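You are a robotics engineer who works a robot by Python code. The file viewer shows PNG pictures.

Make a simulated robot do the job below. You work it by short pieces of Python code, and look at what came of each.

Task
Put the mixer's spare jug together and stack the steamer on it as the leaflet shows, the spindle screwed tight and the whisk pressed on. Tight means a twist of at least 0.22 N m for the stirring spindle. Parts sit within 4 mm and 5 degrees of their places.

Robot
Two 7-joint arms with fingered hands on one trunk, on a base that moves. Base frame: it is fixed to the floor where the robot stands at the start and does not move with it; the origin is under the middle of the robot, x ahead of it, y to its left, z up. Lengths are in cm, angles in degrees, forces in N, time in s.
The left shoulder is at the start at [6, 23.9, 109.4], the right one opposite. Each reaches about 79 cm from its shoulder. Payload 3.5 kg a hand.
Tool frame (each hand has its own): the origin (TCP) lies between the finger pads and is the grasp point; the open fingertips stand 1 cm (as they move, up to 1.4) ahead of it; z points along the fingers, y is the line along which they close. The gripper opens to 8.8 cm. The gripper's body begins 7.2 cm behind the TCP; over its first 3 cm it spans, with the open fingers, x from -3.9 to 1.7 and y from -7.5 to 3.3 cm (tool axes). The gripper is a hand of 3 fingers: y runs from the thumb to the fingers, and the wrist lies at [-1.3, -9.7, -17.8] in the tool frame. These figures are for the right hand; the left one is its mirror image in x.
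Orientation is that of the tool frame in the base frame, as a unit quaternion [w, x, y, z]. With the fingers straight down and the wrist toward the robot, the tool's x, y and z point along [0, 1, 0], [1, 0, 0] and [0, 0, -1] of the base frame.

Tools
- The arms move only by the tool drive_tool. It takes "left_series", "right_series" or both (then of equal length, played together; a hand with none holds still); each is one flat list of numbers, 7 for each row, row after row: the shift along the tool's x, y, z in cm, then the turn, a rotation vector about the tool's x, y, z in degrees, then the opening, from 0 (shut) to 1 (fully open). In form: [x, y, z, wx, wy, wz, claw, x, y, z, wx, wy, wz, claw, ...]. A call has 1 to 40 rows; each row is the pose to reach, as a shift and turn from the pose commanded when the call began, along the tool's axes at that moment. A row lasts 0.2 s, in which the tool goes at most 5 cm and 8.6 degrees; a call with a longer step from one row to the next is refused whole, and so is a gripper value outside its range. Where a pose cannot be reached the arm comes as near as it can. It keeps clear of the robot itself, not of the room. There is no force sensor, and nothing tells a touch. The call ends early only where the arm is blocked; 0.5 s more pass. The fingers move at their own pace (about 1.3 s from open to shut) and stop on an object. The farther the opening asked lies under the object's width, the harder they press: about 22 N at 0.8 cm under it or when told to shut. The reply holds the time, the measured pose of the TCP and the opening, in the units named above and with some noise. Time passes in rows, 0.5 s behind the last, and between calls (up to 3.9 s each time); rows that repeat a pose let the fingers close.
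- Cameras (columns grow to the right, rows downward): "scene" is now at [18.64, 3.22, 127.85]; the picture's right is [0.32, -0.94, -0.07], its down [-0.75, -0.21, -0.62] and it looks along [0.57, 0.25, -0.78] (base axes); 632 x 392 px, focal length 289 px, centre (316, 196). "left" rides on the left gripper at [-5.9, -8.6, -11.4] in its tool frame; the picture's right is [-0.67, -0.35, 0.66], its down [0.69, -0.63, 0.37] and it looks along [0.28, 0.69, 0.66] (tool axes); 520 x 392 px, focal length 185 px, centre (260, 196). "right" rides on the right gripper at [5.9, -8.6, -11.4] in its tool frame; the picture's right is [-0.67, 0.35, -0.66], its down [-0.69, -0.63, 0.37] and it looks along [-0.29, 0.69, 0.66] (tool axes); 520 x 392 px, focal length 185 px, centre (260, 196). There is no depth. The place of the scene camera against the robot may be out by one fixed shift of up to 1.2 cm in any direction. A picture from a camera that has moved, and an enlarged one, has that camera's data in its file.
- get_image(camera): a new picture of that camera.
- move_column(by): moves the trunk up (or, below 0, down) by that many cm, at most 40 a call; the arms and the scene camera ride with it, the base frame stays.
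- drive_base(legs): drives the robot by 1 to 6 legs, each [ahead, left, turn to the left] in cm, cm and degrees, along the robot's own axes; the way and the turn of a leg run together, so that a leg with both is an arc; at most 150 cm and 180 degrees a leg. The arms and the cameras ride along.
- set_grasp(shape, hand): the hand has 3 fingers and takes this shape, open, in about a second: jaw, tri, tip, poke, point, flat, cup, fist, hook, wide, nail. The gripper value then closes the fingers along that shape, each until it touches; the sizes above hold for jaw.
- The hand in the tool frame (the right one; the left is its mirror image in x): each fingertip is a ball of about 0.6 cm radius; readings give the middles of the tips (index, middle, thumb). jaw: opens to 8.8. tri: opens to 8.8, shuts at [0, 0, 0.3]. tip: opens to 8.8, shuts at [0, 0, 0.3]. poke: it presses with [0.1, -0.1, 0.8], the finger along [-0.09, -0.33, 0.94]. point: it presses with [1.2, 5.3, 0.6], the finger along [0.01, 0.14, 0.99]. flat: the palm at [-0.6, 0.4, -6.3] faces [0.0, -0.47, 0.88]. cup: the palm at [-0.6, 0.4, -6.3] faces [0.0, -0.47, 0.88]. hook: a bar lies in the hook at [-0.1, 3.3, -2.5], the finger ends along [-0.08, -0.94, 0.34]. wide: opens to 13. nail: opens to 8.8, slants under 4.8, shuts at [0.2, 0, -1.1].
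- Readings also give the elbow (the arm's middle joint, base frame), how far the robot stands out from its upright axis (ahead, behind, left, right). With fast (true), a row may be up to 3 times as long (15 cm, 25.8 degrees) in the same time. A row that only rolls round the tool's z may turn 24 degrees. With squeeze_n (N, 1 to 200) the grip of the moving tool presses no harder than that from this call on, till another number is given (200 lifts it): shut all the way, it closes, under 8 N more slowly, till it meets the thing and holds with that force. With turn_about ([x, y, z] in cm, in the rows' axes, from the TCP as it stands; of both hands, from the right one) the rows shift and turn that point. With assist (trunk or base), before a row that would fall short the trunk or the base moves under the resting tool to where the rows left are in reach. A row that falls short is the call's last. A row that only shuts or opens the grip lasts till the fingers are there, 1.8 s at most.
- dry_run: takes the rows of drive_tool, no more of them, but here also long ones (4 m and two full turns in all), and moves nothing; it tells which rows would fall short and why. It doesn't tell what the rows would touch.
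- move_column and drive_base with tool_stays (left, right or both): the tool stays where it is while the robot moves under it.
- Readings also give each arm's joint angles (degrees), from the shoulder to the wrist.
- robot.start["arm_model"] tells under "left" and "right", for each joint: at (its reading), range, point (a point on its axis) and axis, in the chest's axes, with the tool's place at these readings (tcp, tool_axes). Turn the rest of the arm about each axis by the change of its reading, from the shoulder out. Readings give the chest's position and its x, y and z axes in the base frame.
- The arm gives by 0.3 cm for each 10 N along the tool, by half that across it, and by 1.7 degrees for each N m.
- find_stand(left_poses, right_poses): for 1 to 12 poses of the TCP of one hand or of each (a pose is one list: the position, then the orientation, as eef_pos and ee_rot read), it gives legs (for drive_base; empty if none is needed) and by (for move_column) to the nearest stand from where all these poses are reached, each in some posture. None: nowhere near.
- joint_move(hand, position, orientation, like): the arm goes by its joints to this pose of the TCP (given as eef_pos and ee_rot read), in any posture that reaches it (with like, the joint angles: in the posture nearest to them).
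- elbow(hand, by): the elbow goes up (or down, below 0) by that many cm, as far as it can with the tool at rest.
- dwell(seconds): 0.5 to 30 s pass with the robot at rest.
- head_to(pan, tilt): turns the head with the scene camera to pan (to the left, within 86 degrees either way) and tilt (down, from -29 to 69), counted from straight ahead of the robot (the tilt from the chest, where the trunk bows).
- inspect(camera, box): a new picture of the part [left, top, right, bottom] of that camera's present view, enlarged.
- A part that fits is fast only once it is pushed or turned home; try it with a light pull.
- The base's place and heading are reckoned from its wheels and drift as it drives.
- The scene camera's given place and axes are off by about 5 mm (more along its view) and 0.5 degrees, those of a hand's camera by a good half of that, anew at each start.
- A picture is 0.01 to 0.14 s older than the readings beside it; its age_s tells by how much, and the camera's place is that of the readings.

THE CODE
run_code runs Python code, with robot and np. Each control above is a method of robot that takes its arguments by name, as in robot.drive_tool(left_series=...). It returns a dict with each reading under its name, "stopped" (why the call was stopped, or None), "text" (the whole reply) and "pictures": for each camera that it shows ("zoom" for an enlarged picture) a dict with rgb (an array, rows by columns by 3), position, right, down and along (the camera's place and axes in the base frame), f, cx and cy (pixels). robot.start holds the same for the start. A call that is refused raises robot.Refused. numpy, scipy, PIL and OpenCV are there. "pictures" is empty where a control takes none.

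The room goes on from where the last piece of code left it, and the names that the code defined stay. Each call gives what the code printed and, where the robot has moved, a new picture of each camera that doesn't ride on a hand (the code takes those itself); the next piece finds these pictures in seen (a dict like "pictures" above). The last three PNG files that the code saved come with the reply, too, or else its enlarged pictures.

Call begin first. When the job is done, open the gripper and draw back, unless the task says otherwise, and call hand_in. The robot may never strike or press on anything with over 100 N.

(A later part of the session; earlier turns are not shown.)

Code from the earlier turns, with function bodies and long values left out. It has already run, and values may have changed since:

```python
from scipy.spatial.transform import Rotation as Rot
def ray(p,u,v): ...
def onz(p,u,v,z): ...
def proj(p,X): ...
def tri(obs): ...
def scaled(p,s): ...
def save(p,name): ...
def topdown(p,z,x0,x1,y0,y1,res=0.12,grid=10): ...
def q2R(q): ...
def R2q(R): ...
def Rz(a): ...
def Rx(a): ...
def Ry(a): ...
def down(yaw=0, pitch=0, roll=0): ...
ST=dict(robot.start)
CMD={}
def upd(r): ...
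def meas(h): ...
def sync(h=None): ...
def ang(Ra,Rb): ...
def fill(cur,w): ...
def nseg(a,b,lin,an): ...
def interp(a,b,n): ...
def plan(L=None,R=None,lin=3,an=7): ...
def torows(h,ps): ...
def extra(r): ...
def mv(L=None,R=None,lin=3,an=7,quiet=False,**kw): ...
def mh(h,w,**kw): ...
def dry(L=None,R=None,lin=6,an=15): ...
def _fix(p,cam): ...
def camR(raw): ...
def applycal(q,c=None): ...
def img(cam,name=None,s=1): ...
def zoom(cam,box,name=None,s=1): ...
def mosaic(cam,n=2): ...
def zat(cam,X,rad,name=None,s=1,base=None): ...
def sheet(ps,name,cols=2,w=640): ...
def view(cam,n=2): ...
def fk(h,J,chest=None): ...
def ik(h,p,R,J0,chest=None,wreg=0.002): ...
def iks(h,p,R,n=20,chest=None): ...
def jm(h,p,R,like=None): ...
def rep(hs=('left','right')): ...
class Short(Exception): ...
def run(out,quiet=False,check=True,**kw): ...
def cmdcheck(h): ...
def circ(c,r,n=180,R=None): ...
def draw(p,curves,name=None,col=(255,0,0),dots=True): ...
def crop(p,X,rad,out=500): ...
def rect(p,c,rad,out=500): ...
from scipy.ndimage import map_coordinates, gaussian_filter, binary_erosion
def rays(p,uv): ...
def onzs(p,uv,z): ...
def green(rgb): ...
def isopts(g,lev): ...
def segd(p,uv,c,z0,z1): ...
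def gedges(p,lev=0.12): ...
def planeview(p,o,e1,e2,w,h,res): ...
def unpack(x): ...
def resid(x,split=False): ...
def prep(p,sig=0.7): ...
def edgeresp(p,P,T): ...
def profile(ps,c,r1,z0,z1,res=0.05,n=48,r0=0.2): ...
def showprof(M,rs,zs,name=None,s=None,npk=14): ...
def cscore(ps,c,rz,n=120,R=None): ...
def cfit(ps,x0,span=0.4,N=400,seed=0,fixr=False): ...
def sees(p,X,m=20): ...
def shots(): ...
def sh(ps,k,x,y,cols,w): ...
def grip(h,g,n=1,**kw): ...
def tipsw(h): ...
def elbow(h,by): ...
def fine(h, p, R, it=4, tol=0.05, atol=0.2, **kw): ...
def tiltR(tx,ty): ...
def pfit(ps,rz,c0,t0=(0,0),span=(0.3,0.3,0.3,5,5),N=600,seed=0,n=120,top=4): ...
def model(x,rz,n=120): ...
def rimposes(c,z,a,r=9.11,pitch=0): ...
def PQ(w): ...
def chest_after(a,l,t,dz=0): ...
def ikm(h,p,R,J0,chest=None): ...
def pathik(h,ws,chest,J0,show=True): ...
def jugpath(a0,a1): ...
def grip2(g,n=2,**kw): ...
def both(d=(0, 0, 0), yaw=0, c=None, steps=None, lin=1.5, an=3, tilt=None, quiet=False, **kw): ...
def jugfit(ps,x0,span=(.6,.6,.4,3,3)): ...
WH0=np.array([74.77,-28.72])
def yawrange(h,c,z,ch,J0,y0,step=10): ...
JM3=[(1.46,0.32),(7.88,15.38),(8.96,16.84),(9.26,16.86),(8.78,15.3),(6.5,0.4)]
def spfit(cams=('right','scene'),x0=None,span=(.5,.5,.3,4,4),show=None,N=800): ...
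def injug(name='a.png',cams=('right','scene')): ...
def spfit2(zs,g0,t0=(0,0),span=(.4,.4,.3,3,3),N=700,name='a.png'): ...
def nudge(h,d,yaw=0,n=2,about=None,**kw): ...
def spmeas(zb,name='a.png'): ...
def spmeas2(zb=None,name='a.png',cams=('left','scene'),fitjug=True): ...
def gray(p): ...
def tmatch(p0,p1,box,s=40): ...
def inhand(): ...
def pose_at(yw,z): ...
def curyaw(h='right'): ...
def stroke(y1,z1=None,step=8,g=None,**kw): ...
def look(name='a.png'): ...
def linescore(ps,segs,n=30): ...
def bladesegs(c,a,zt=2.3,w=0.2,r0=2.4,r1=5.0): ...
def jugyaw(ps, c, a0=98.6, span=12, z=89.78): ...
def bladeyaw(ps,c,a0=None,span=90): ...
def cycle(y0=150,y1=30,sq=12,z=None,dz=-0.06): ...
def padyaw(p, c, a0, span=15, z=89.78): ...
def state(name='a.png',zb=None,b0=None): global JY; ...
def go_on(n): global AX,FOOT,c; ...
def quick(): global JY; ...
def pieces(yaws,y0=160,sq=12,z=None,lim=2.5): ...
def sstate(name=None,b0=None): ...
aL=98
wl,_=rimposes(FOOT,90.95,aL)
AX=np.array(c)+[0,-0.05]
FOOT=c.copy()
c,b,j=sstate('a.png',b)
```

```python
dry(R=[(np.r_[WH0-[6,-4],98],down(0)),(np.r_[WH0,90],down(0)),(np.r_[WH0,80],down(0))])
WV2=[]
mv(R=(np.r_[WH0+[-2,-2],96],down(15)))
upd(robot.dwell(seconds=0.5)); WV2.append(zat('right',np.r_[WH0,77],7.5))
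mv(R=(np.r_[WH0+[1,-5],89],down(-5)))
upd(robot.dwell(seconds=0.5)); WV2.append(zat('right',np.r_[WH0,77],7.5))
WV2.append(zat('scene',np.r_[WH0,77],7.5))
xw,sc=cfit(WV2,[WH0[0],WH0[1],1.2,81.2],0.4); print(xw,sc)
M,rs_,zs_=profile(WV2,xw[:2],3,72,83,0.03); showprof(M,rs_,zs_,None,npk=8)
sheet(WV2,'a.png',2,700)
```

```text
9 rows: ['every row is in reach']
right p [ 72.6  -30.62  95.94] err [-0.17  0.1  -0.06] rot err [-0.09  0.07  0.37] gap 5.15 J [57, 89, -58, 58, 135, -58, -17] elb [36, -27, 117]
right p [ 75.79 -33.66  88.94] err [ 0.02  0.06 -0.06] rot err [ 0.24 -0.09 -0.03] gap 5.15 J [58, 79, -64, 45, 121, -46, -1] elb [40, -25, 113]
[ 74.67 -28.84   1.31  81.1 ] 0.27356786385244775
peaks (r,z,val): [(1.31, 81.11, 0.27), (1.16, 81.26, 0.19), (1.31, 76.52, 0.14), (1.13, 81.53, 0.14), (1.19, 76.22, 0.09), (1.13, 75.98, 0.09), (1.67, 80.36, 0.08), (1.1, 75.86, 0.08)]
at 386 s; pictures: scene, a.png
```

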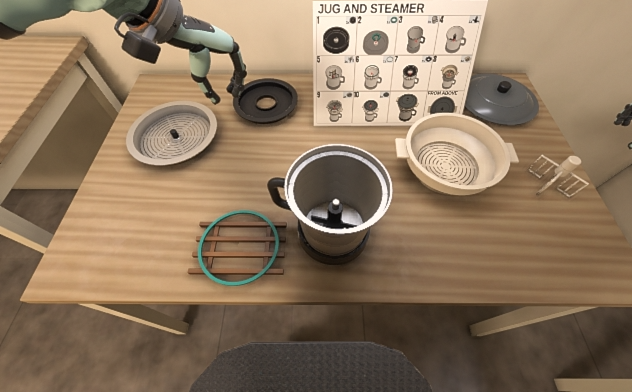

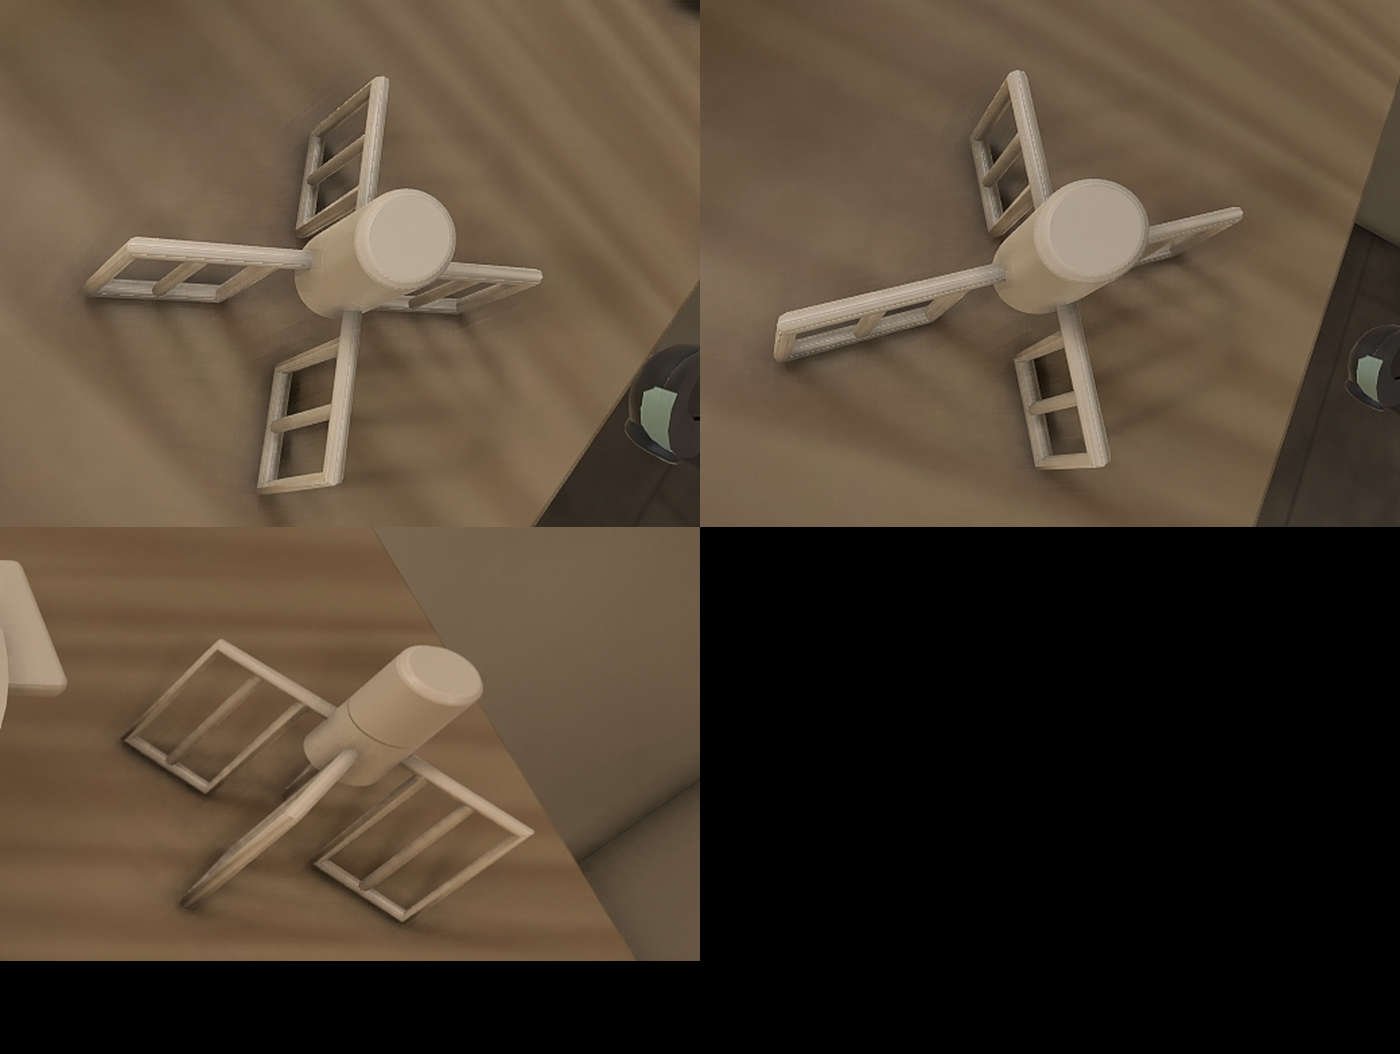

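```python
WH0=xw[:2].copy()
def sh2(p,x,y,w=700): s=p['rgb'].shape[1]/w; return (p,x*s,y*s)
cs=[tri([sh2(WV2[0],380,80),sh2(WV2[1],317,73),sh2(WV2[2],221,643-527)]),tri([sh2(WV2[0],133,243),sh2(WV2[1],83,317),sh2(WV2[2],295,816-527)]),tri([sh2(WV2[0],333,481),sh2(WV2[1],402,462),sh2(WV2[2],530,831-527)]),tri([sh2(WV2[0],539,275),sh2(WV2[1],539,213)])]
for X,e in cs: d=X[:2]-WH0; print(X,e,np.linalg.norm(d),np.degrees(np.arctan2(d[1],d[0]))%90)
WA=np.mean([np.degrees(np.arctan2(*(X[:2]-WH0)[::-1]))%90 for X,e in cs]); print(WA)
WM=[(1.31,4.6),(1.16,4.75),(1.31,0)]
YP=10
mv(R=(np.r_[WH0,86],down(YP),0.55),lin=2)
mv(R=(np.r_[WH0,80.3],down(YP)),lin=1.2)
upd(robot.dwell(seconds=0.5))
a=zat('right',np.r_[WH0,78.5],5.5)
x,sc=pfit([a],WM,np.r_[WH0,76.5],span=(.4,.4,0,0,0),N=400); p,R=meas('right'); print(x,sc,'in tool',R.T@(np.r_[x[:2],80]-p))
save(draw(scaled(a,1.5),model(x,WM,60)+[tipsw('right')]),'a.png')
```

```text
[ 78.33 -24.74  77.86] [0.04, 0.13, 0.1] 5.49673244861495 48.26708597075248
[ 70.65 -25.08  77.91] [0.03, 0.2, 0.18] 5.506600438576826 46.93154604822524
[ 71.   -32.88  77.84] [0.03, 0.09, 0.06] 5.457314363346393 47.76370698918194
[ 79.22 -32.65  77.02] [0.0, 0.0] 5.935866788429785 50.025387571062666
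48.246931644805585
right p [ 74.66 -28.92  86.11] err [-0.01 -0.08  0.11] rot err [-0.09  0.07 -0.34] gap 4.78 J [55, 81, -64, 55, 128, -43, -16] elb [38, -25, 113]
right p [ 74.61 -28.82  80.29] err [-0.06  0.02 -0.01] rot err [-0.01  0.16 -0.34] gap 4.81 J [50, 73, -61, 47, 129, -40, -23] elb [39, -24, 109]
[ 74.56 -28.69  76.5    0.     0.  ] 0.276895549771945 in tool [ 0.13 -0.05  0.3 ]
at 389 s; pictures: scene, a.png
```

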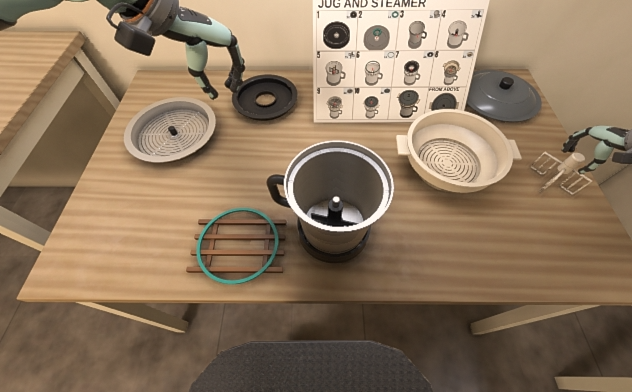

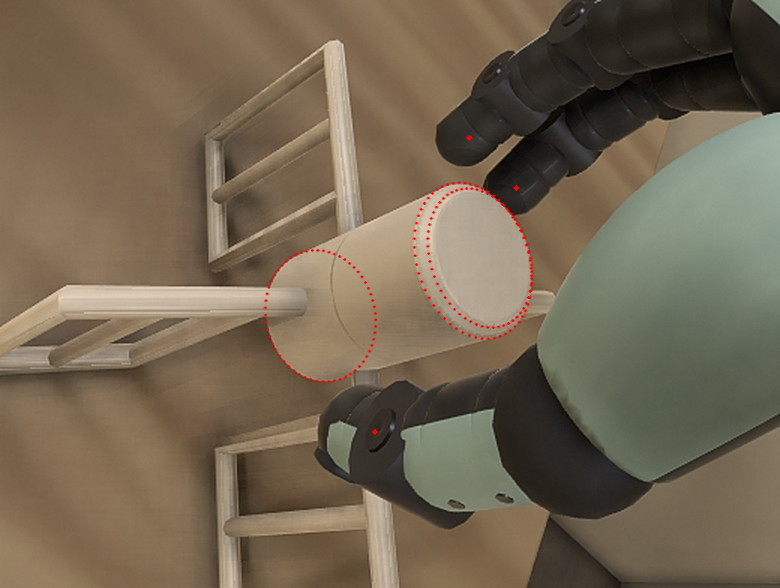

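```python
grip('right',0.35,2)
grip('right',0.0,3,squeeze_n=5); print(ST['right_finger_gap'],ST['right_fingertips'])
grip('right',0.0,2,squeeze_n=11); print(ST['right_finger_gap'],ST['right_fingertips'])
p0=CMD['right'][0]
mv(R=(p0+[0,0,2],None),lin=0.7)
mv(R=(p0+[-4,3,22],down(20)),lin=2.5)
YW=139.8
dry(R=[(np.r_[FOOT,104],down(YW)),(np.r_[FOOT,87],down(YW))])
mv(R=(np.r_[FOOT,104],down(YW)),lin=2.5,an=6)
mv(R=(np.r_[FOOT,91],down(YW)),lin=1.5)
upd(robot.dwell(seconds=0.5))
TIPM=[(0.64,10.4),(1.48,8.52)]
def whmeas(name='a.png',dz=3.8,span=(.4,.4,.25,3,3),cams=('left','scene','right')):
    p,R=meas('right'); zs=[]
    for cn in cams:
        b=img(cn); z=zat(cn,np.r_[FOOT,p[2]-3.5],6,base=b); q=zat(cn,np.r_[FOOT,88],11 if cn!='right' else 15,base=b)
        x1,sc=pfit([q],JM3[1:5],np.r_[FOOT,74.4],span=(.4,.4,0.1 if cn=='right' else 0,0,0),N=250); print('jug in',cn,x1[:3]-np.r_[FOOT,74.4],round(sc,2),end='; ')
        z=dict(z); z['position']=z['position']-(x1[:3]-np.r_[FOOT,74.4]); zs.append(z)
    print()
    Mz=[(r,z-3.5) for r,z in WM]
    x,sc=pfit(zs,Mz,np.r_[FOOT,p[2]-dz+3.5],span=span,N=800); g=x[:3].copy(); x=np.r_[x[:3]+tiltR(*x[3:])@[0,0,-3.5],x[3:]]
    print('hub bottom',x,'off',x[:2]-FOOT,'grip off',g[:2]-FOOT,round(sc,2),'TCP',p,ST['right_fingertips'])
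    if name: sheet([draw(scaled(q,1.2),model(x,WM,40)+model(np.r_[FOOT,74.78,0,0],TIPM,30)) for q in zs],name,2,640)
    return x,zs
x,zs=whmeas()
```

```text
1.99 [[0.85, 1.5, 0.48], [-0.64, 1.68, 0.35], [-0.02, -1.71, 0.32]]
1.99 [[0.8, 1.51, 0.47], [-0.69, 1.47, 0.2], [-0.01, -1.54, 0.26]]
right p [ 74.7  -28.63  82.3 ] err [0.03 0.21 0.  ] rot err [-0.01  0.16 -0.34] gap 2.0 J [51, 76, -62, 51, 128, -41, -20] elb [39, -25, 110]
right p [ 70.59 -25.84 102.56] err [-0.08 -0.    0.26] rot err [-0.01 -0.41 -0.21] gap 1.96 J [63, 99, -58, 74, 134, -62, -7] elb [32, -28, 121]
12 rows: ['every row is in reach']
right p [ 53.88  23.26 104.13] err [ 0.15 -0.1   0.13] rot err [ 0.05 -0.1  -0.36] gap 1.85 J [89, 47, -59, 93, 157, -104, -32] elb [51, -8, 116]
right p [53.78 23.39 91.04] err [0.05 0.03 0.04] rot err [ 0.05 -0.1  -0.36] gap 1.85 J [74, 42, -60, 93, 140, -96, -41] elb [50, -8, 108]
jug in left [-0.04 -0.05  0.  ] 0.38; jug in scene [0.02 0.   0.  ] 0.46; jug in right [-0.21  0.03 -0.1 ] 0.39; 
hub bottom [53.73 23.41 87.5   0.8  -1.52] off [0.   0.05] grip off [-0.09 -0.  ] 0.27 TCP [53.78 23.39 91.05] [[0.74, 1.49, 0.43], [-0.69, 1.47, 0.2], [0.13, -1.72, 0.2]]
at 404 s; pictures: scene, a.png
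```

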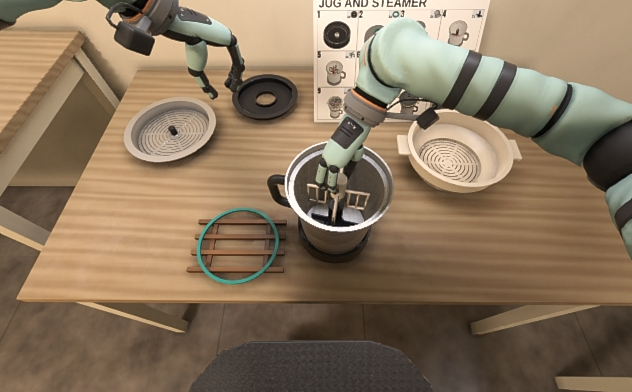

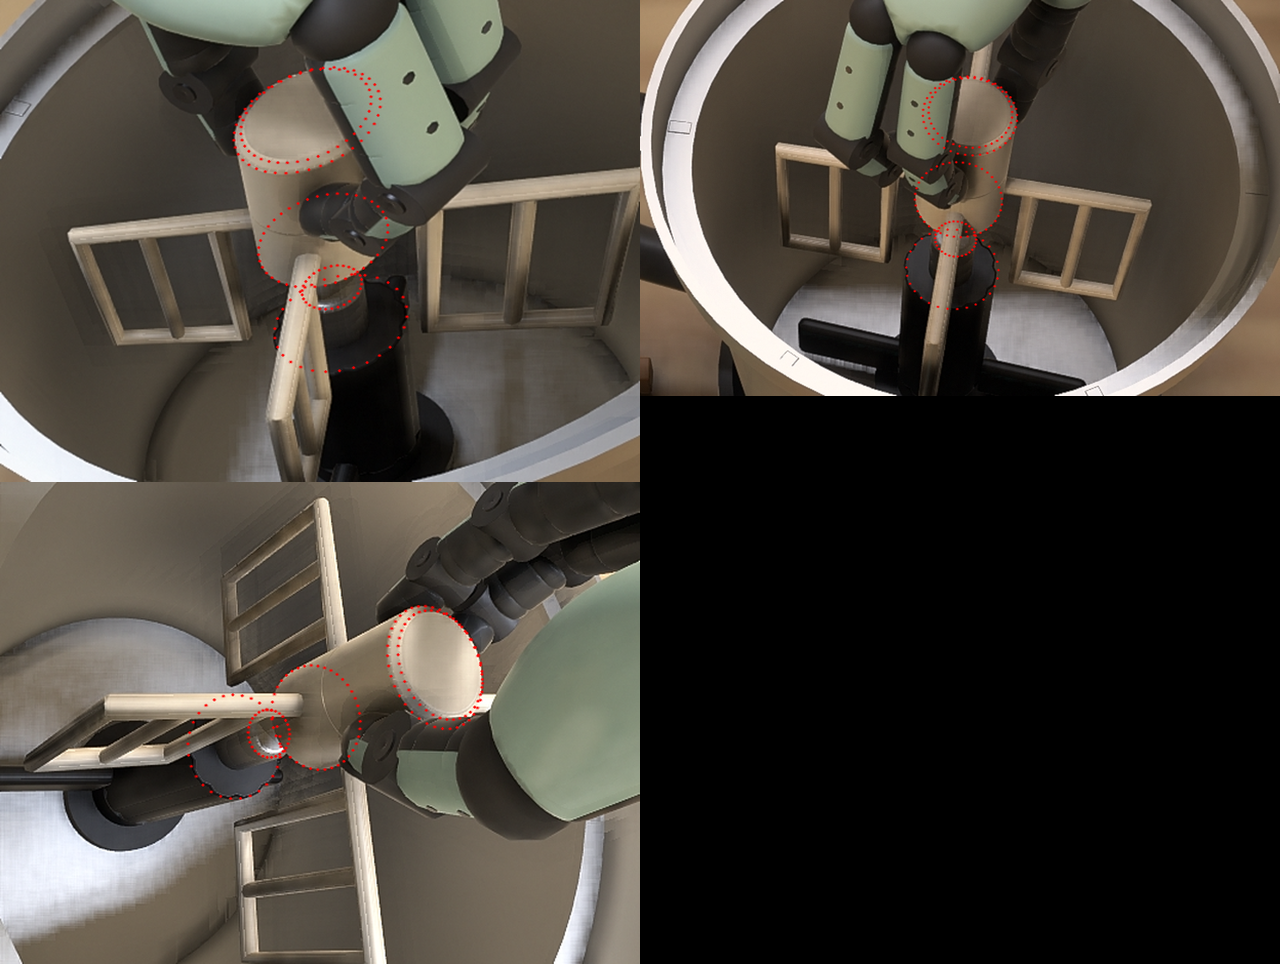

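```python
def adjust(h,d,c,tilt=(0,0),yaw=0,n=4,**kw):
    p,R,g=CMD[h]; d=np.array(d,float); c=np.array(c,float); rv=np.radians([tilt[0],tilt[1],yaw]); out=[]
    for k in range(1,n+1):
        Q=Rot.from_rotvec(rv*k/n).as_matrix(); out.append((c+d*k/n+Q@(p-c),Q@R,g))
    return run({h:out},**kw)
def wingyaw(zs,x,a0=87):
    def segs(a):
        out=[]
        for k in range(4):
            u=np.array([np.cos(np.radians(a+90*k)),np.sin(np.radians(a+90*k)),0]); v=np.array([-u[1],u[0],0])
            for zz in(1.15,-4.3):
                for t in(1,-1): out.append((x[:3]+2.4*u+t*0.19*v+[0,0,zz],x[:3]+5.3*u+t*0.19*v+[0,0,zz]))
        return out
    As=np.arange(a0-12,a0+12,0.25); sc=gaussian_filter(np.array([linescore(zs,segs(a),15) for a in As]),3); return As[sc.argmax()],sc.max()
print(wingyaw(zs,x))
adjust('right',np.r_[FOOT-x[:2],85.65-x[2]],x[:3],-x[3:])
x,zs=whmeas(dz=3.55); print(wingyaw(zs,x))
```

```text
(np.float64(87.25), np.float64(0.19167226107614166))
right p [53.68 23.43 89.27] err [-0.14  0.06  0.12] rot err [ 0.07 -0.22 -0.  ] gap 1.8 J [73, 40, -61, 90, 139, -97, -42] elb [50, -8, 106]
jug in left [-0.04 -0.06  0.  ] 0.38; jug in scene [ 0.02 -0.    0.  ] 0.46; jug in right [-0.14 -0.09 -0.04] 0.36; 
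hub bottom [53.65 23.41 85.58  0.52 -0.8 ] off [-0.07  0.04] grip off [-0.12  0.01] 0.27 TCP [53.68 23.43 89.27] [[0.7, 1.56, 0.39], [-0.69, 1.47, 0.2], [0.18, -1.65, 0.16]]
(np.float64(83.5), np.float64(0.19014156736182658))
at 405 s; pictures: scene, a.png
```

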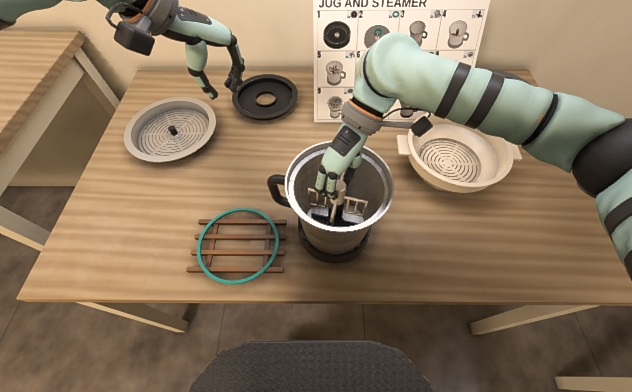

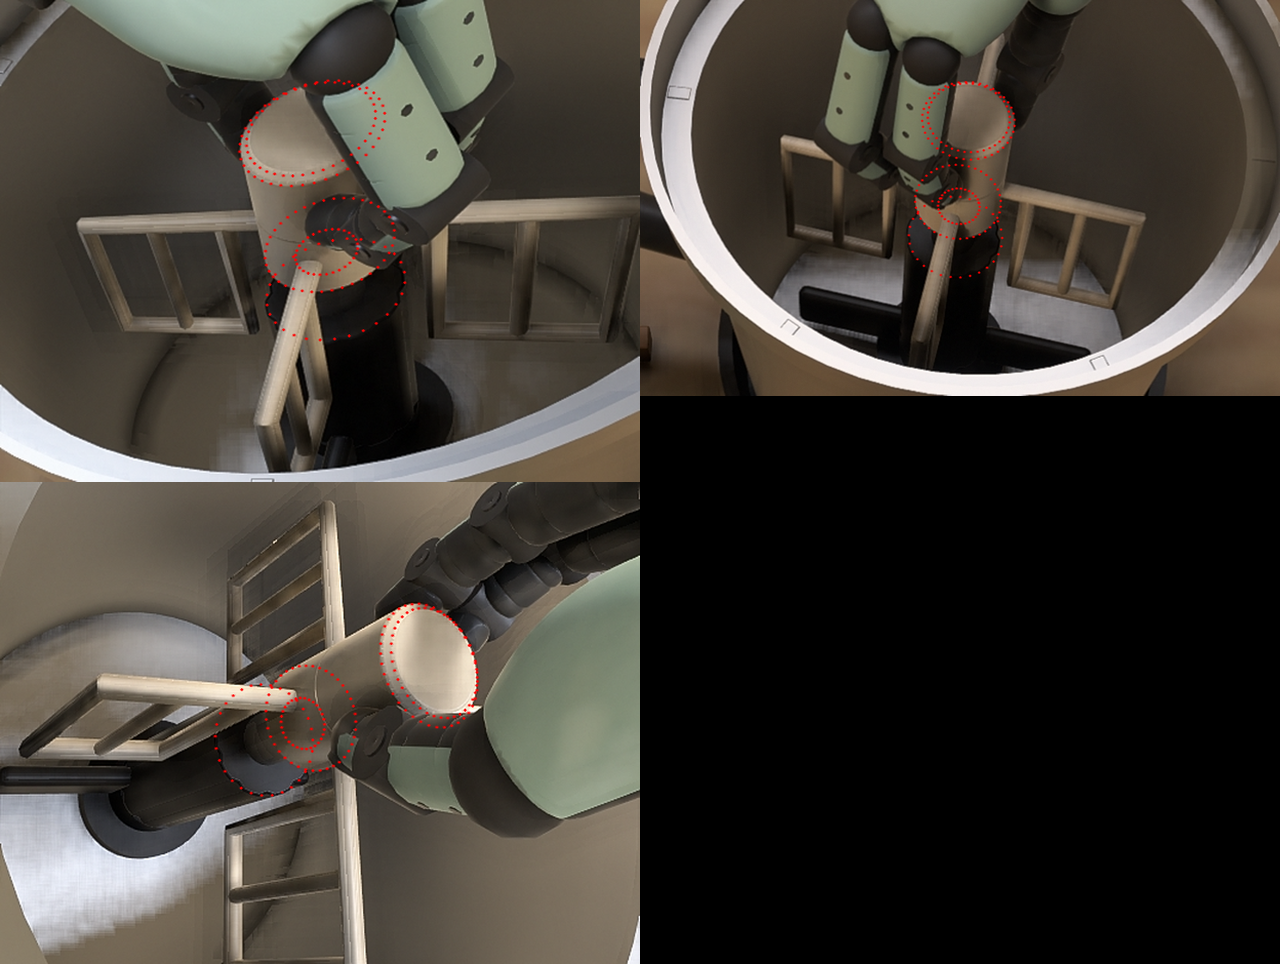

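```python
adjust('right',np.r_[FOOT-x[:2],-1.2],x[:3],-x[3:],yaw=4,n=6)
x,zs=whmeas(dz=3.65); print(wingyaw(zs,x))
```

```text
right p [53.9  23.43 88.3 ] err [-0.04  0.06  0.36] rot err [-0.15 -0.1  -0.31] gap 1.89 J [73, 38, -62, 87, 141, -100, -45] elb [50, -7, 107]
jug in left [-0.05 -0.05  0.  ] 0.36; jug in scene [ 0.01 -0.01  0.  ] 0.46; jug in right [-0.12  0.06  0.01] 0.35; 
hub bottom [53.74 23.43 84.61  1.45  0.55] off [0.01 0.07] grip off [ 0.05 -0.02] 0.27 TCP [53.9  23.43 88.3 ] [[0.81, 1.32, 0.34], [-0.69, 1.47, 0.2], [0.02, -1.68, 0.23]]
(np.float64(91.25), np.float64(0.18463162169556896))
at 407 s; pictures: scene, a.png
```

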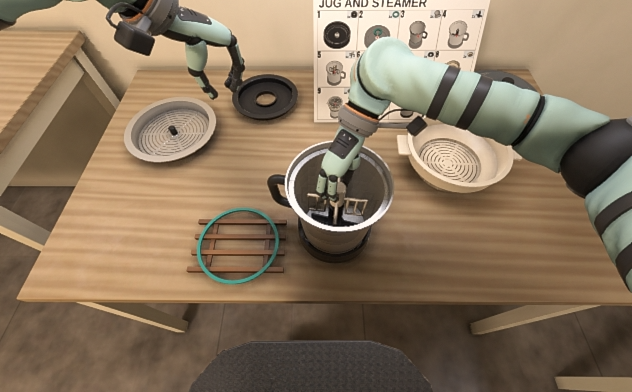

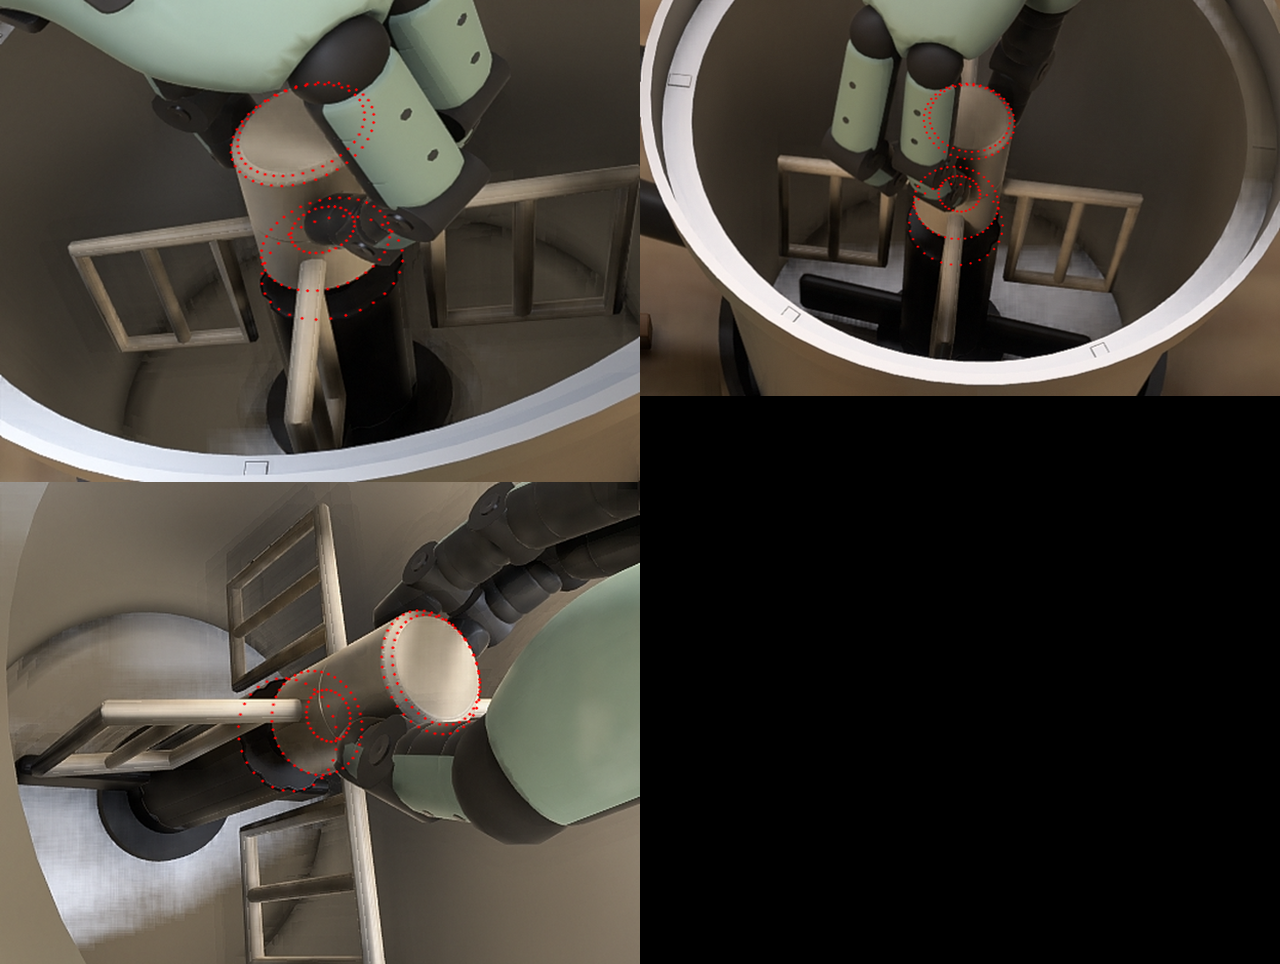

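```python
grip('right',0.0,2,squeeze_n=18)
adjust('right',[-0.05,0,-0.6],x[:3],(-0.7,-0.3),yaw=-3,n=6)
x,zs=whmeas(dz=3.6,span=(.3,.3,.5,2,2)); print(wingyaw(zs,x))
```

```text
right p [53.84 23.47 87.39] err [-0.03  0.07  0.05] rot err [ 0.24 -0.1   0.04] gap 1.75 J [72, 38, -62, 88, 139, -98, -44] elb [49, -7, 106]
jug in left [-0.04 -0.05  0.  ] 0.36; jug in scene [ 0.01 -0.01  0.  ] 0.46; jug in right [-0.04  0.07 -0.04] 0.34; 
hub bottom [53.74 23.43 83.91 -0.   -0.5 ] off [0.01 0.07] grip off [-0.02  0.07] 0.28 TCP [53.84 23.47 87.39] [[0.84, 1.43, 0.46], [-0.79, 1.45, 0.25], [0.09, -1.52, 0.28]]
(np.float64(87.5), np.float64(0.18504929111441104))
at 409 s; pictures: scene, a.png
```

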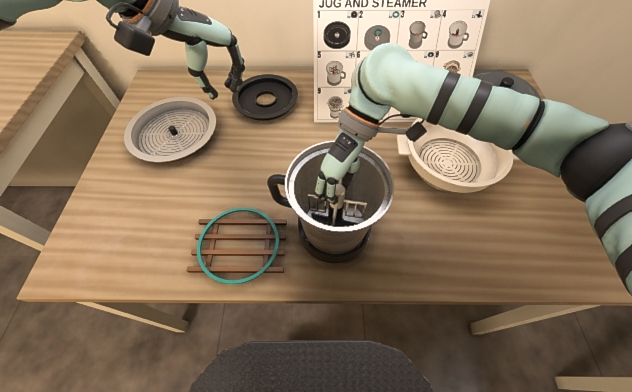

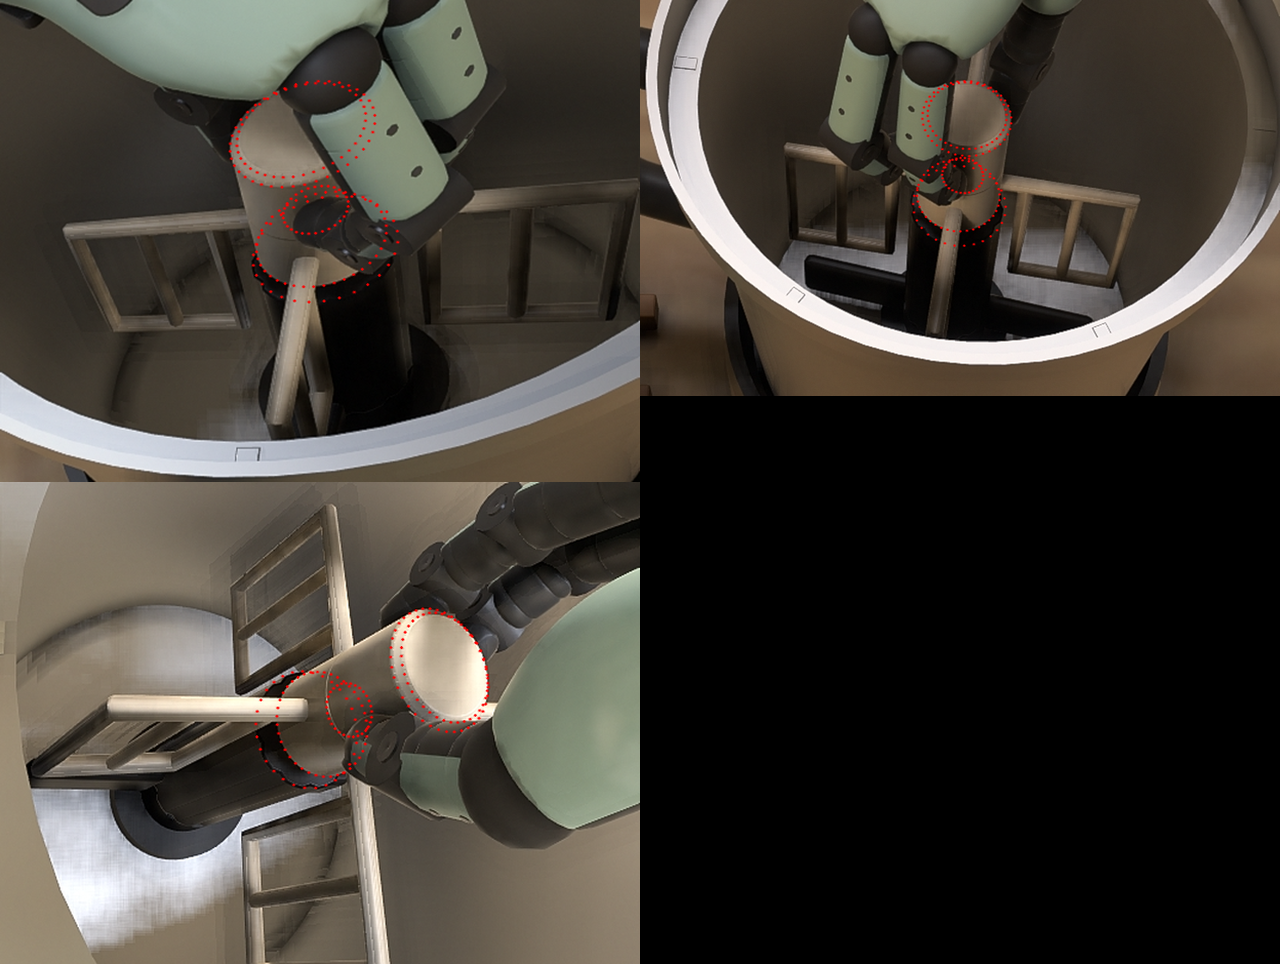

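```python
for k in range(2):
    adjust('right',[0,0,-0.5],x[:3],n=5)
    x,zs=whmeas(dz=3.45,span=(.2,.2,.6,1.5,1.5)); print(wingyaw(zs,x))
```

```text
right p [53.81 23.41 87.31] err [-0.06  0.01  0.47] rot err [ 0.09 -0.05 -0.06] gap 1.76 J [72, 38, -62, 87, 138, -98, -44] elb [49, -7, 106]
jug in left [-0.    0.04  0.  ] 0.34; jug in scene [ 0.01 -0.    0.  ] 0.46; jug in right [-0.   -0.04  0.09] 0.33; 
hub bottom [53.73 23.43 83.74 -0.47 -0.08] off [0.   0.06] grip off [-0.    0.09] 0.28 TCP [53.81 23.41 87.31] [[0.8, 1.32, 0.39], [-0.81, 1.44, 0.18], [0.0, -1.53, 0.21]]
(np.float64(89.0), np.float64(0.17809175348540138))
right p [53.78 23.41 86.7 ] err [-0.09  0.01  0.36] rot err [ 0.19 -0.   -0.22] gap 1.81 J [71, 38, -62, 87, 138, -97, -45] elb [49, -7, 106]
jug in left [-0.    0.04  0.  ] 0.34; jug in scene [ 0.01 -0.01  0.  ] 0.46; jug in right [-0.04  0.12 -0.01] 0.32; 
hub bottom [53.73 23.42 83.26 -1.07  0.03] off [0.01 0.05] grip off [0.01 0.12] 0.27 TCP [53.78 23.41 86.7 ] [[0.8, 1.32, 0.39], [-0.81, 1.44, 0.18], [0.0, -1.53, 0.21]]
(np.float64(89.0), np.float64(0.1673796959394389))
at 412 s; pictures: scene, a.png
```

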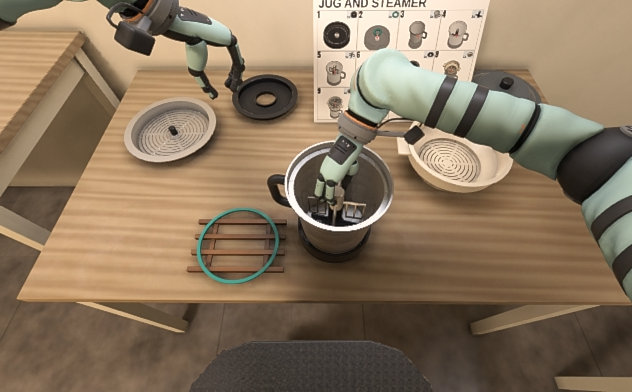

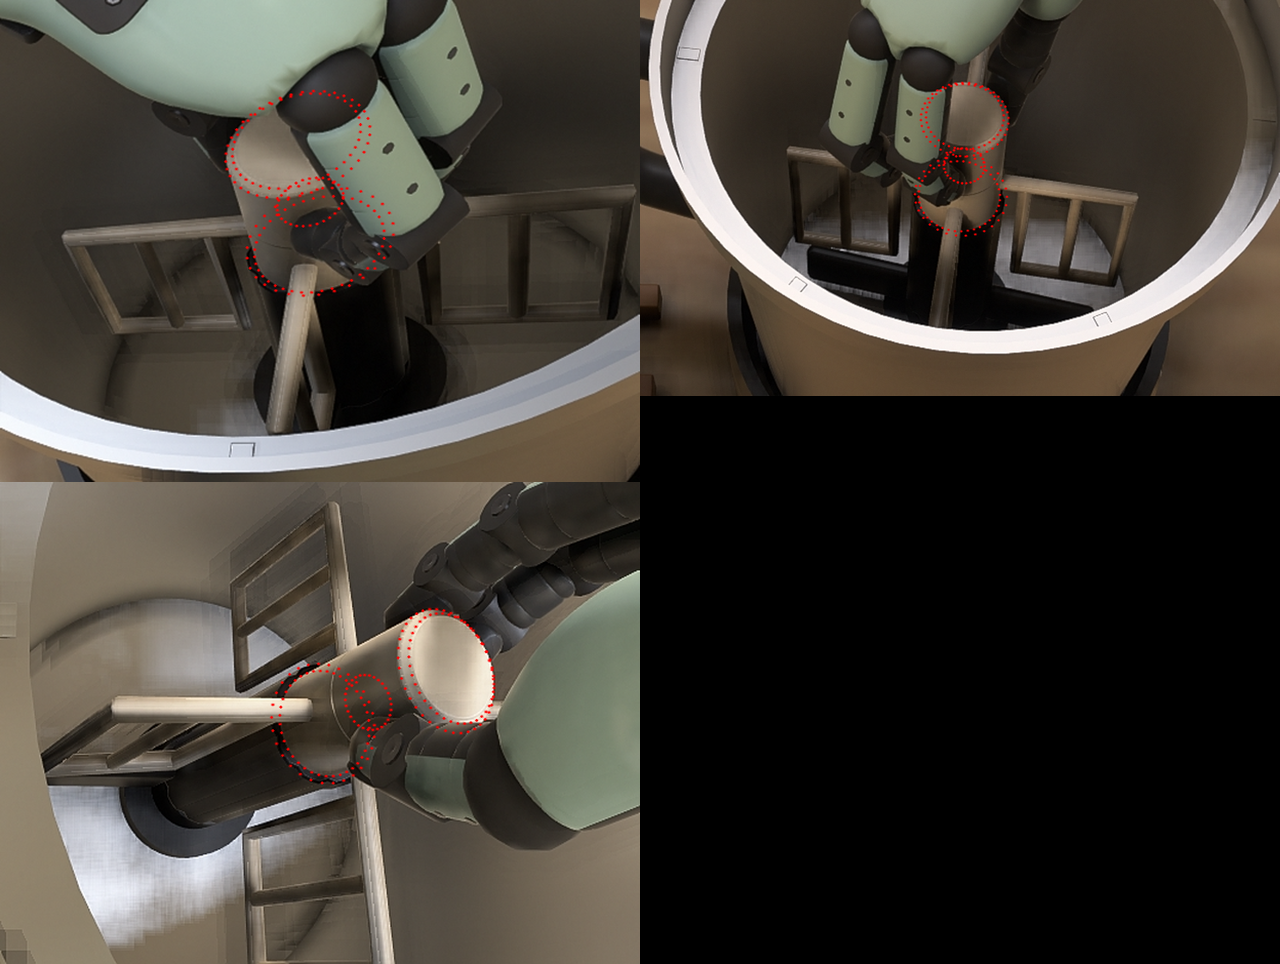

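```python
adjust('right',[0,0,-0.4],x[:3],n=4)
x,zs=whmeas(None,dz=3.3,span=(.2,.2,.5,1.5,1.5))
adjust('right',[0,0,0.6],x[:3],n=4)
grip('right',0.45,2)
grip('right',0.0,4,squeeze_n=1.5); print(ST['right_finger_gap'],ST['right_fingertips'])
adjust('right',[0,0,0.7],x[:3],n=7)
x,zs=whmeas(dz=4.0,span=(.2,.2,.7,1.5,1.5)); print(wingyaw(zs,x))
```

```text
right p [53.83 23.41 86.81] err [-0.04  0.01  0.87] rot err [ 0.24 -0.1  -0.11] gap 1.83 J [71, 38, -62, 87, 138, -97, -45] elb [49, -7, 106]
jug in left [-0.01  0.04  0.  ] 0.34; jug in scene [ 0.01 -0.01  0.  ] 0.46; jug in right [ 0.04  0.14 -0.11] 0.31; 
hub bottom [53.74 23.43 83.23 -0.18  0.09] off [0.01 0.06] grip off [0.01 0.07] 0.26 TCP [53.83 23.41 86.81] [[0.8, 1.32, 0.39], [-0.81, 1.44, 0.18], [0.0, -1.53, 0.21]]
right p [53.86 23.46 86.76] err [-0.01  0.06  0.22] rot err [ 0.14  0.1  -0.22] gap 1.83 J [71, 38, -62, 87, 138, -98, -45] elb [50, -7, 106]
2.24 [[0.8, 1.7, 0.28], [-0.67, 1.66, 0.34], [-0.04, -1.78, 0.21]]
right p [53.97 23.55 87.32] err [0.1  0.15 0.08] rot err [ 0.14 -0.15 -0.11] gap 2.14 J [72, 38, -62, 87, 139, -98, -44] elb [49, -7, 106]
jug in left [-0.    0.03  0.  ] 0.34; jug in scene [ 0.02 -0.01  0.  ] 0.46; jug in right [-0.15  0.07  0.05] 0.34; 
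hub bottom [53.73 23.43 83.24 -0.12  0.11] off [0.01 0.06] grip off [0.01 0.07] 0.27 TCP [53.97 23.55 87.32] [[0.67, 1.72, 0.33], [-0.68, 1.51, 0.28], [-0.04, -1.78, 0.21]]
(np.float64(89.25), np.float64(0.17993949607966211))
at 419 s; pictures: scene, a.png
```

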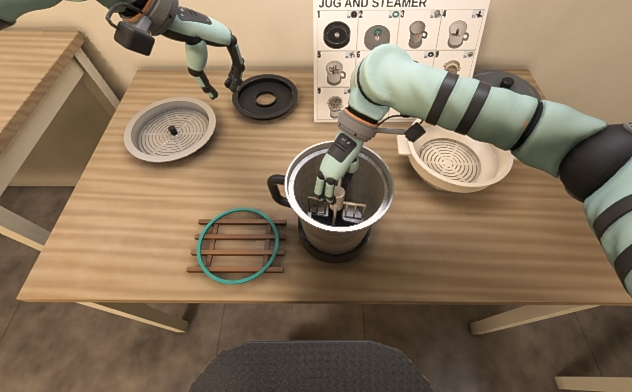

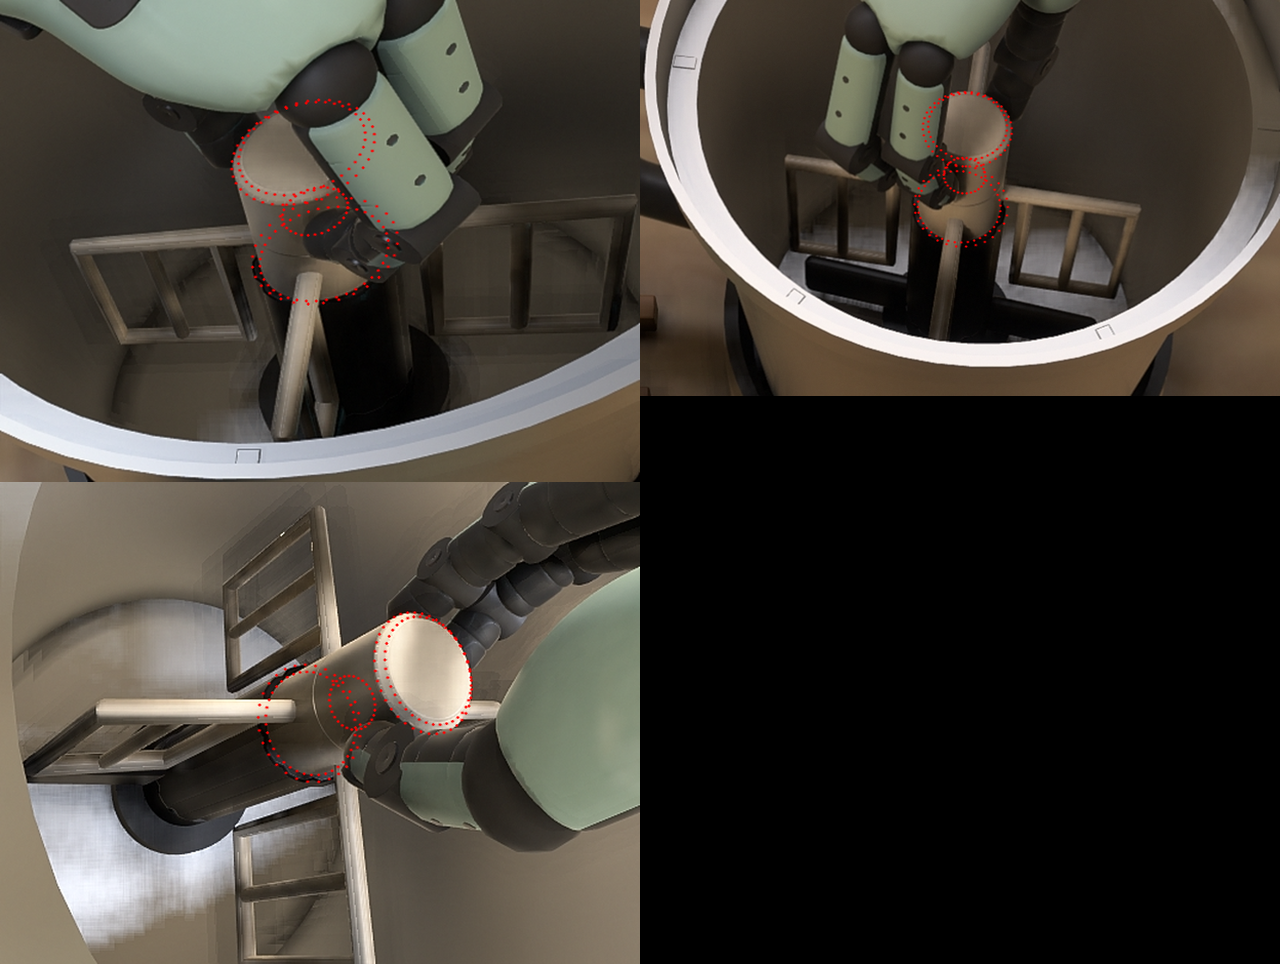

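```python
grip('right',0.5,2)
mv(R=(np.r_[FOOT,102],down(120)),lin=2)
mv(R=([56,2,104],down(55),0.3))
BG=np.array([46.8,43.35])
mv(L=([50,50,98],down(-5),0.2))
upd(robot.dwell(seconds=0.5))
BGM=[(8.68,0.5),(7.99,0.5),(8.68,0.0),(7.99,0.0)]
a=zat('left',np.r_[BG,73.5],11); s=zat('scene',np.r_[BG,73.5],10)
for p in(a,s): print(pfit([p],BGM,np.r_[BG,73.33],span=(.6,.6,0,0,0),N=600))
x,sc=pfit([a,s],BGM,np.r_[BG,73.33],span=(.6,.6,0.2,0,0),N=600); print(x,sc); BG=x[:2].copy()
M,rs_,zs_=profile([a,s],BG,9.3,72.6,74.6,0.02,r0=7.4); showprof(M,rs_,zs_,None,npk=6)
sheet([rect(s,np.r_[BG,73.33],11,700),zat('scene',np.r_[FOOT,86],11)],'a.png',2,700)
```

```text
right p [ 53.59  23.3  102.25] err [-0.14 -0.06  0.25] rot err [ 0.03 -0.11  0.02] gap 4.35 J [84, 52, -57, 103, 142, -88, -20] elb [50, -11, 115]
right p [ 56.21   2.03 104.08] err [0.21 0.03 0.08] rot err [ 0.07 -0.14  0.09] gap 2.97 J [68, 102, -50, 127, 123, -59, 13] elb [32, -28, 123]
left p [49.94 50.02 97.99] err [-0.06  0.02 -0.01] rot err [-0.34 -0.47 -0.27] gap 1.81 J [72, 89, -61, 138, 81, -74, 85] elb [23, 75, 119]
(array([46.98, 43.33, 73.33,  0.  ,  0.  ]), np.float64(0.4349919857016425))
(array([46.9 , 43.39, 73.33,  0.  ,  0.  ]), np.float64(0.4669387384404427))
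[46.93 43.35 73.39  0.    0.  ] 0.4207507791634896
peaks (r,z,val): [(8.02, 73.82, 0.56), (8.66, 73.82, 0.45), (8.0, 73.42, 0.45), (8.3, 72.76, 0.36), (8.7, 72.66, 0.23), (8.3, 74.6, 0.2)]
at 428 s; pictures: scene, a.png
```

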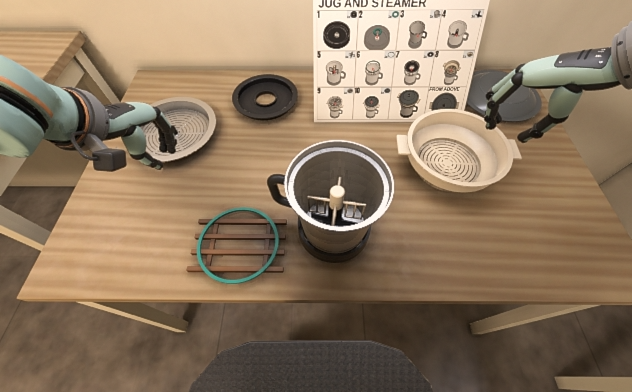

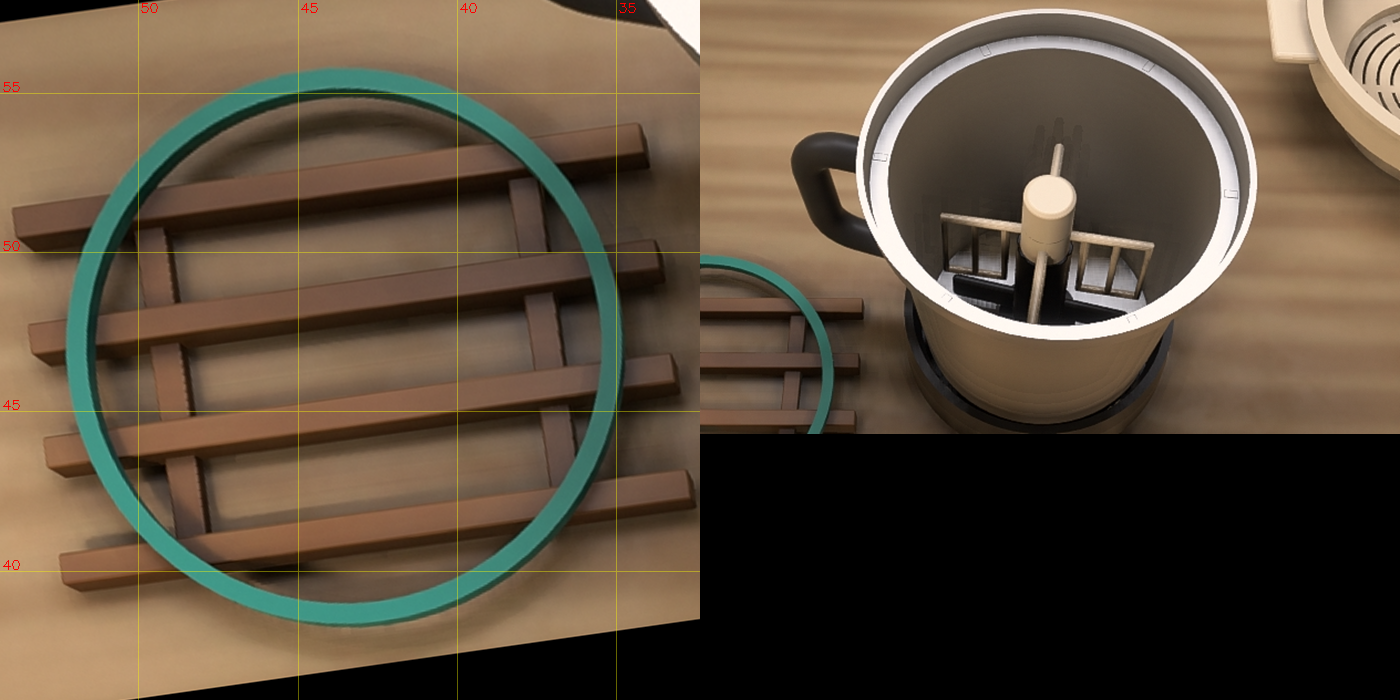

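```python
def U(a): return np.array([np.cos(np.radians(a)),np.sin(np.radians(a)),0])
aS=186
Pn=np.r_[BG,73.92]+8.33*U(aS); Rn=down(aS-180)
dry(L=[(Pn+[0,0,10],Rn),(Pn,Rn)])
o=pathik('left',[(Pn+[0,0,10],Rn),(Pn,Rn)],None,ST['left_joint angles'])
Pf=np.r_[BG,73.92]+8.33*U(98); Rf=down(-82)
dry(L=[(Pf+[0,0,10],Rf),(Pf,Rf)])
o=pathik('left',[(Pf+[0,0,10],Rf),(Pf,Rf)],None,ST['left_joint angles'])
```

```text
6 rows: ['left hand would fall short: row 2, 3, 4, 5, 6 (row 2: joint 4 at its end (1 is at the shoulder); short by 4.5 cm and 2.0 degrees; another posture of the arm reaches the last pose; with assist the robot looks for a place from which the rows are in reach)']
   left [ -13.  -22.  -15.  143.   12. -109.   21.] e 2.60 m 1 elb [ 8. 33. 87.]
   left [-19.   3. -20. 134.  13. -84.  35.] e 0.00 m 10 elb [ 1. 45. 86.]
8 rows: ['every row is in reach']
   left [ 37.  75. -43. 112. 123. -68. -41.] e 0.01 m 32 elb [ 21.  75. 107.]
   left [ 30.  63. -45. 100. 114. -65. -51.] e 0.00 m 44 elb [ 21.  72. 101.]
at 428 s; pictures: scene
```

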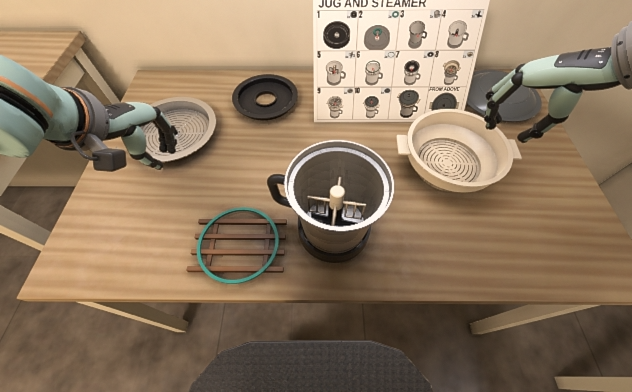

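```python
upd(robot.set_grasp(shape='tri',hand='left')); CMD['left']=CMD['left'][:2]+(1.0,)
aS=98.2; Pf=np.r_[BG,73.95]+8.33*U(aS); Rf=down(aS-180)
mv(L=(Pf+[0,0,14],Rf,0.17))
mv(L=(Pf+[0,0,1.6],Rf),lin=2)
upd(robot.dwell(seconds=0.5))
a=zat('left',Pf,4.5); s=zat('scene',Pf,4.5)
t=tipsw('left'); print(t,ST['left_fingertips'])
ft=[circ(np.r_[q[:2],73.33],0.5,20) for q in t]
sheet([draw(scaled(a,1.3),ft+[t]+model(np.r_[BG,73.33,0,0],BGM[:2],200)),draw(s,ft+[t])],'a.png',2,680)
```

```text
left p [45.88 51.45 87.97] err [ 0.14 -0.15  0.02] rot err [-0.2  -0.36  0.29] gap 1.79 J [54, 85, -60, 117, 132, -59, -45] elb [22, 75, 114]
left p [45.75 51.49 75.45] err [ 0.01 -0.11 -0.1 ] rot err [-0.21 -0.25  0.4 ] gap 1.52 J [45, 73, -66, 105, 121, -50, -56] elb [23, 74, 107]
[[45.26 50.06 75.17]
 [46.66 50.29 75.2 ]
 [45.53 52.9  75.29]] [[-0.71, 1.33, 0.31], [0.71, 1.31, 0.29], [-0.02, -1.44, 0.18]]
at 434 s; pictures: scene, a.png
```

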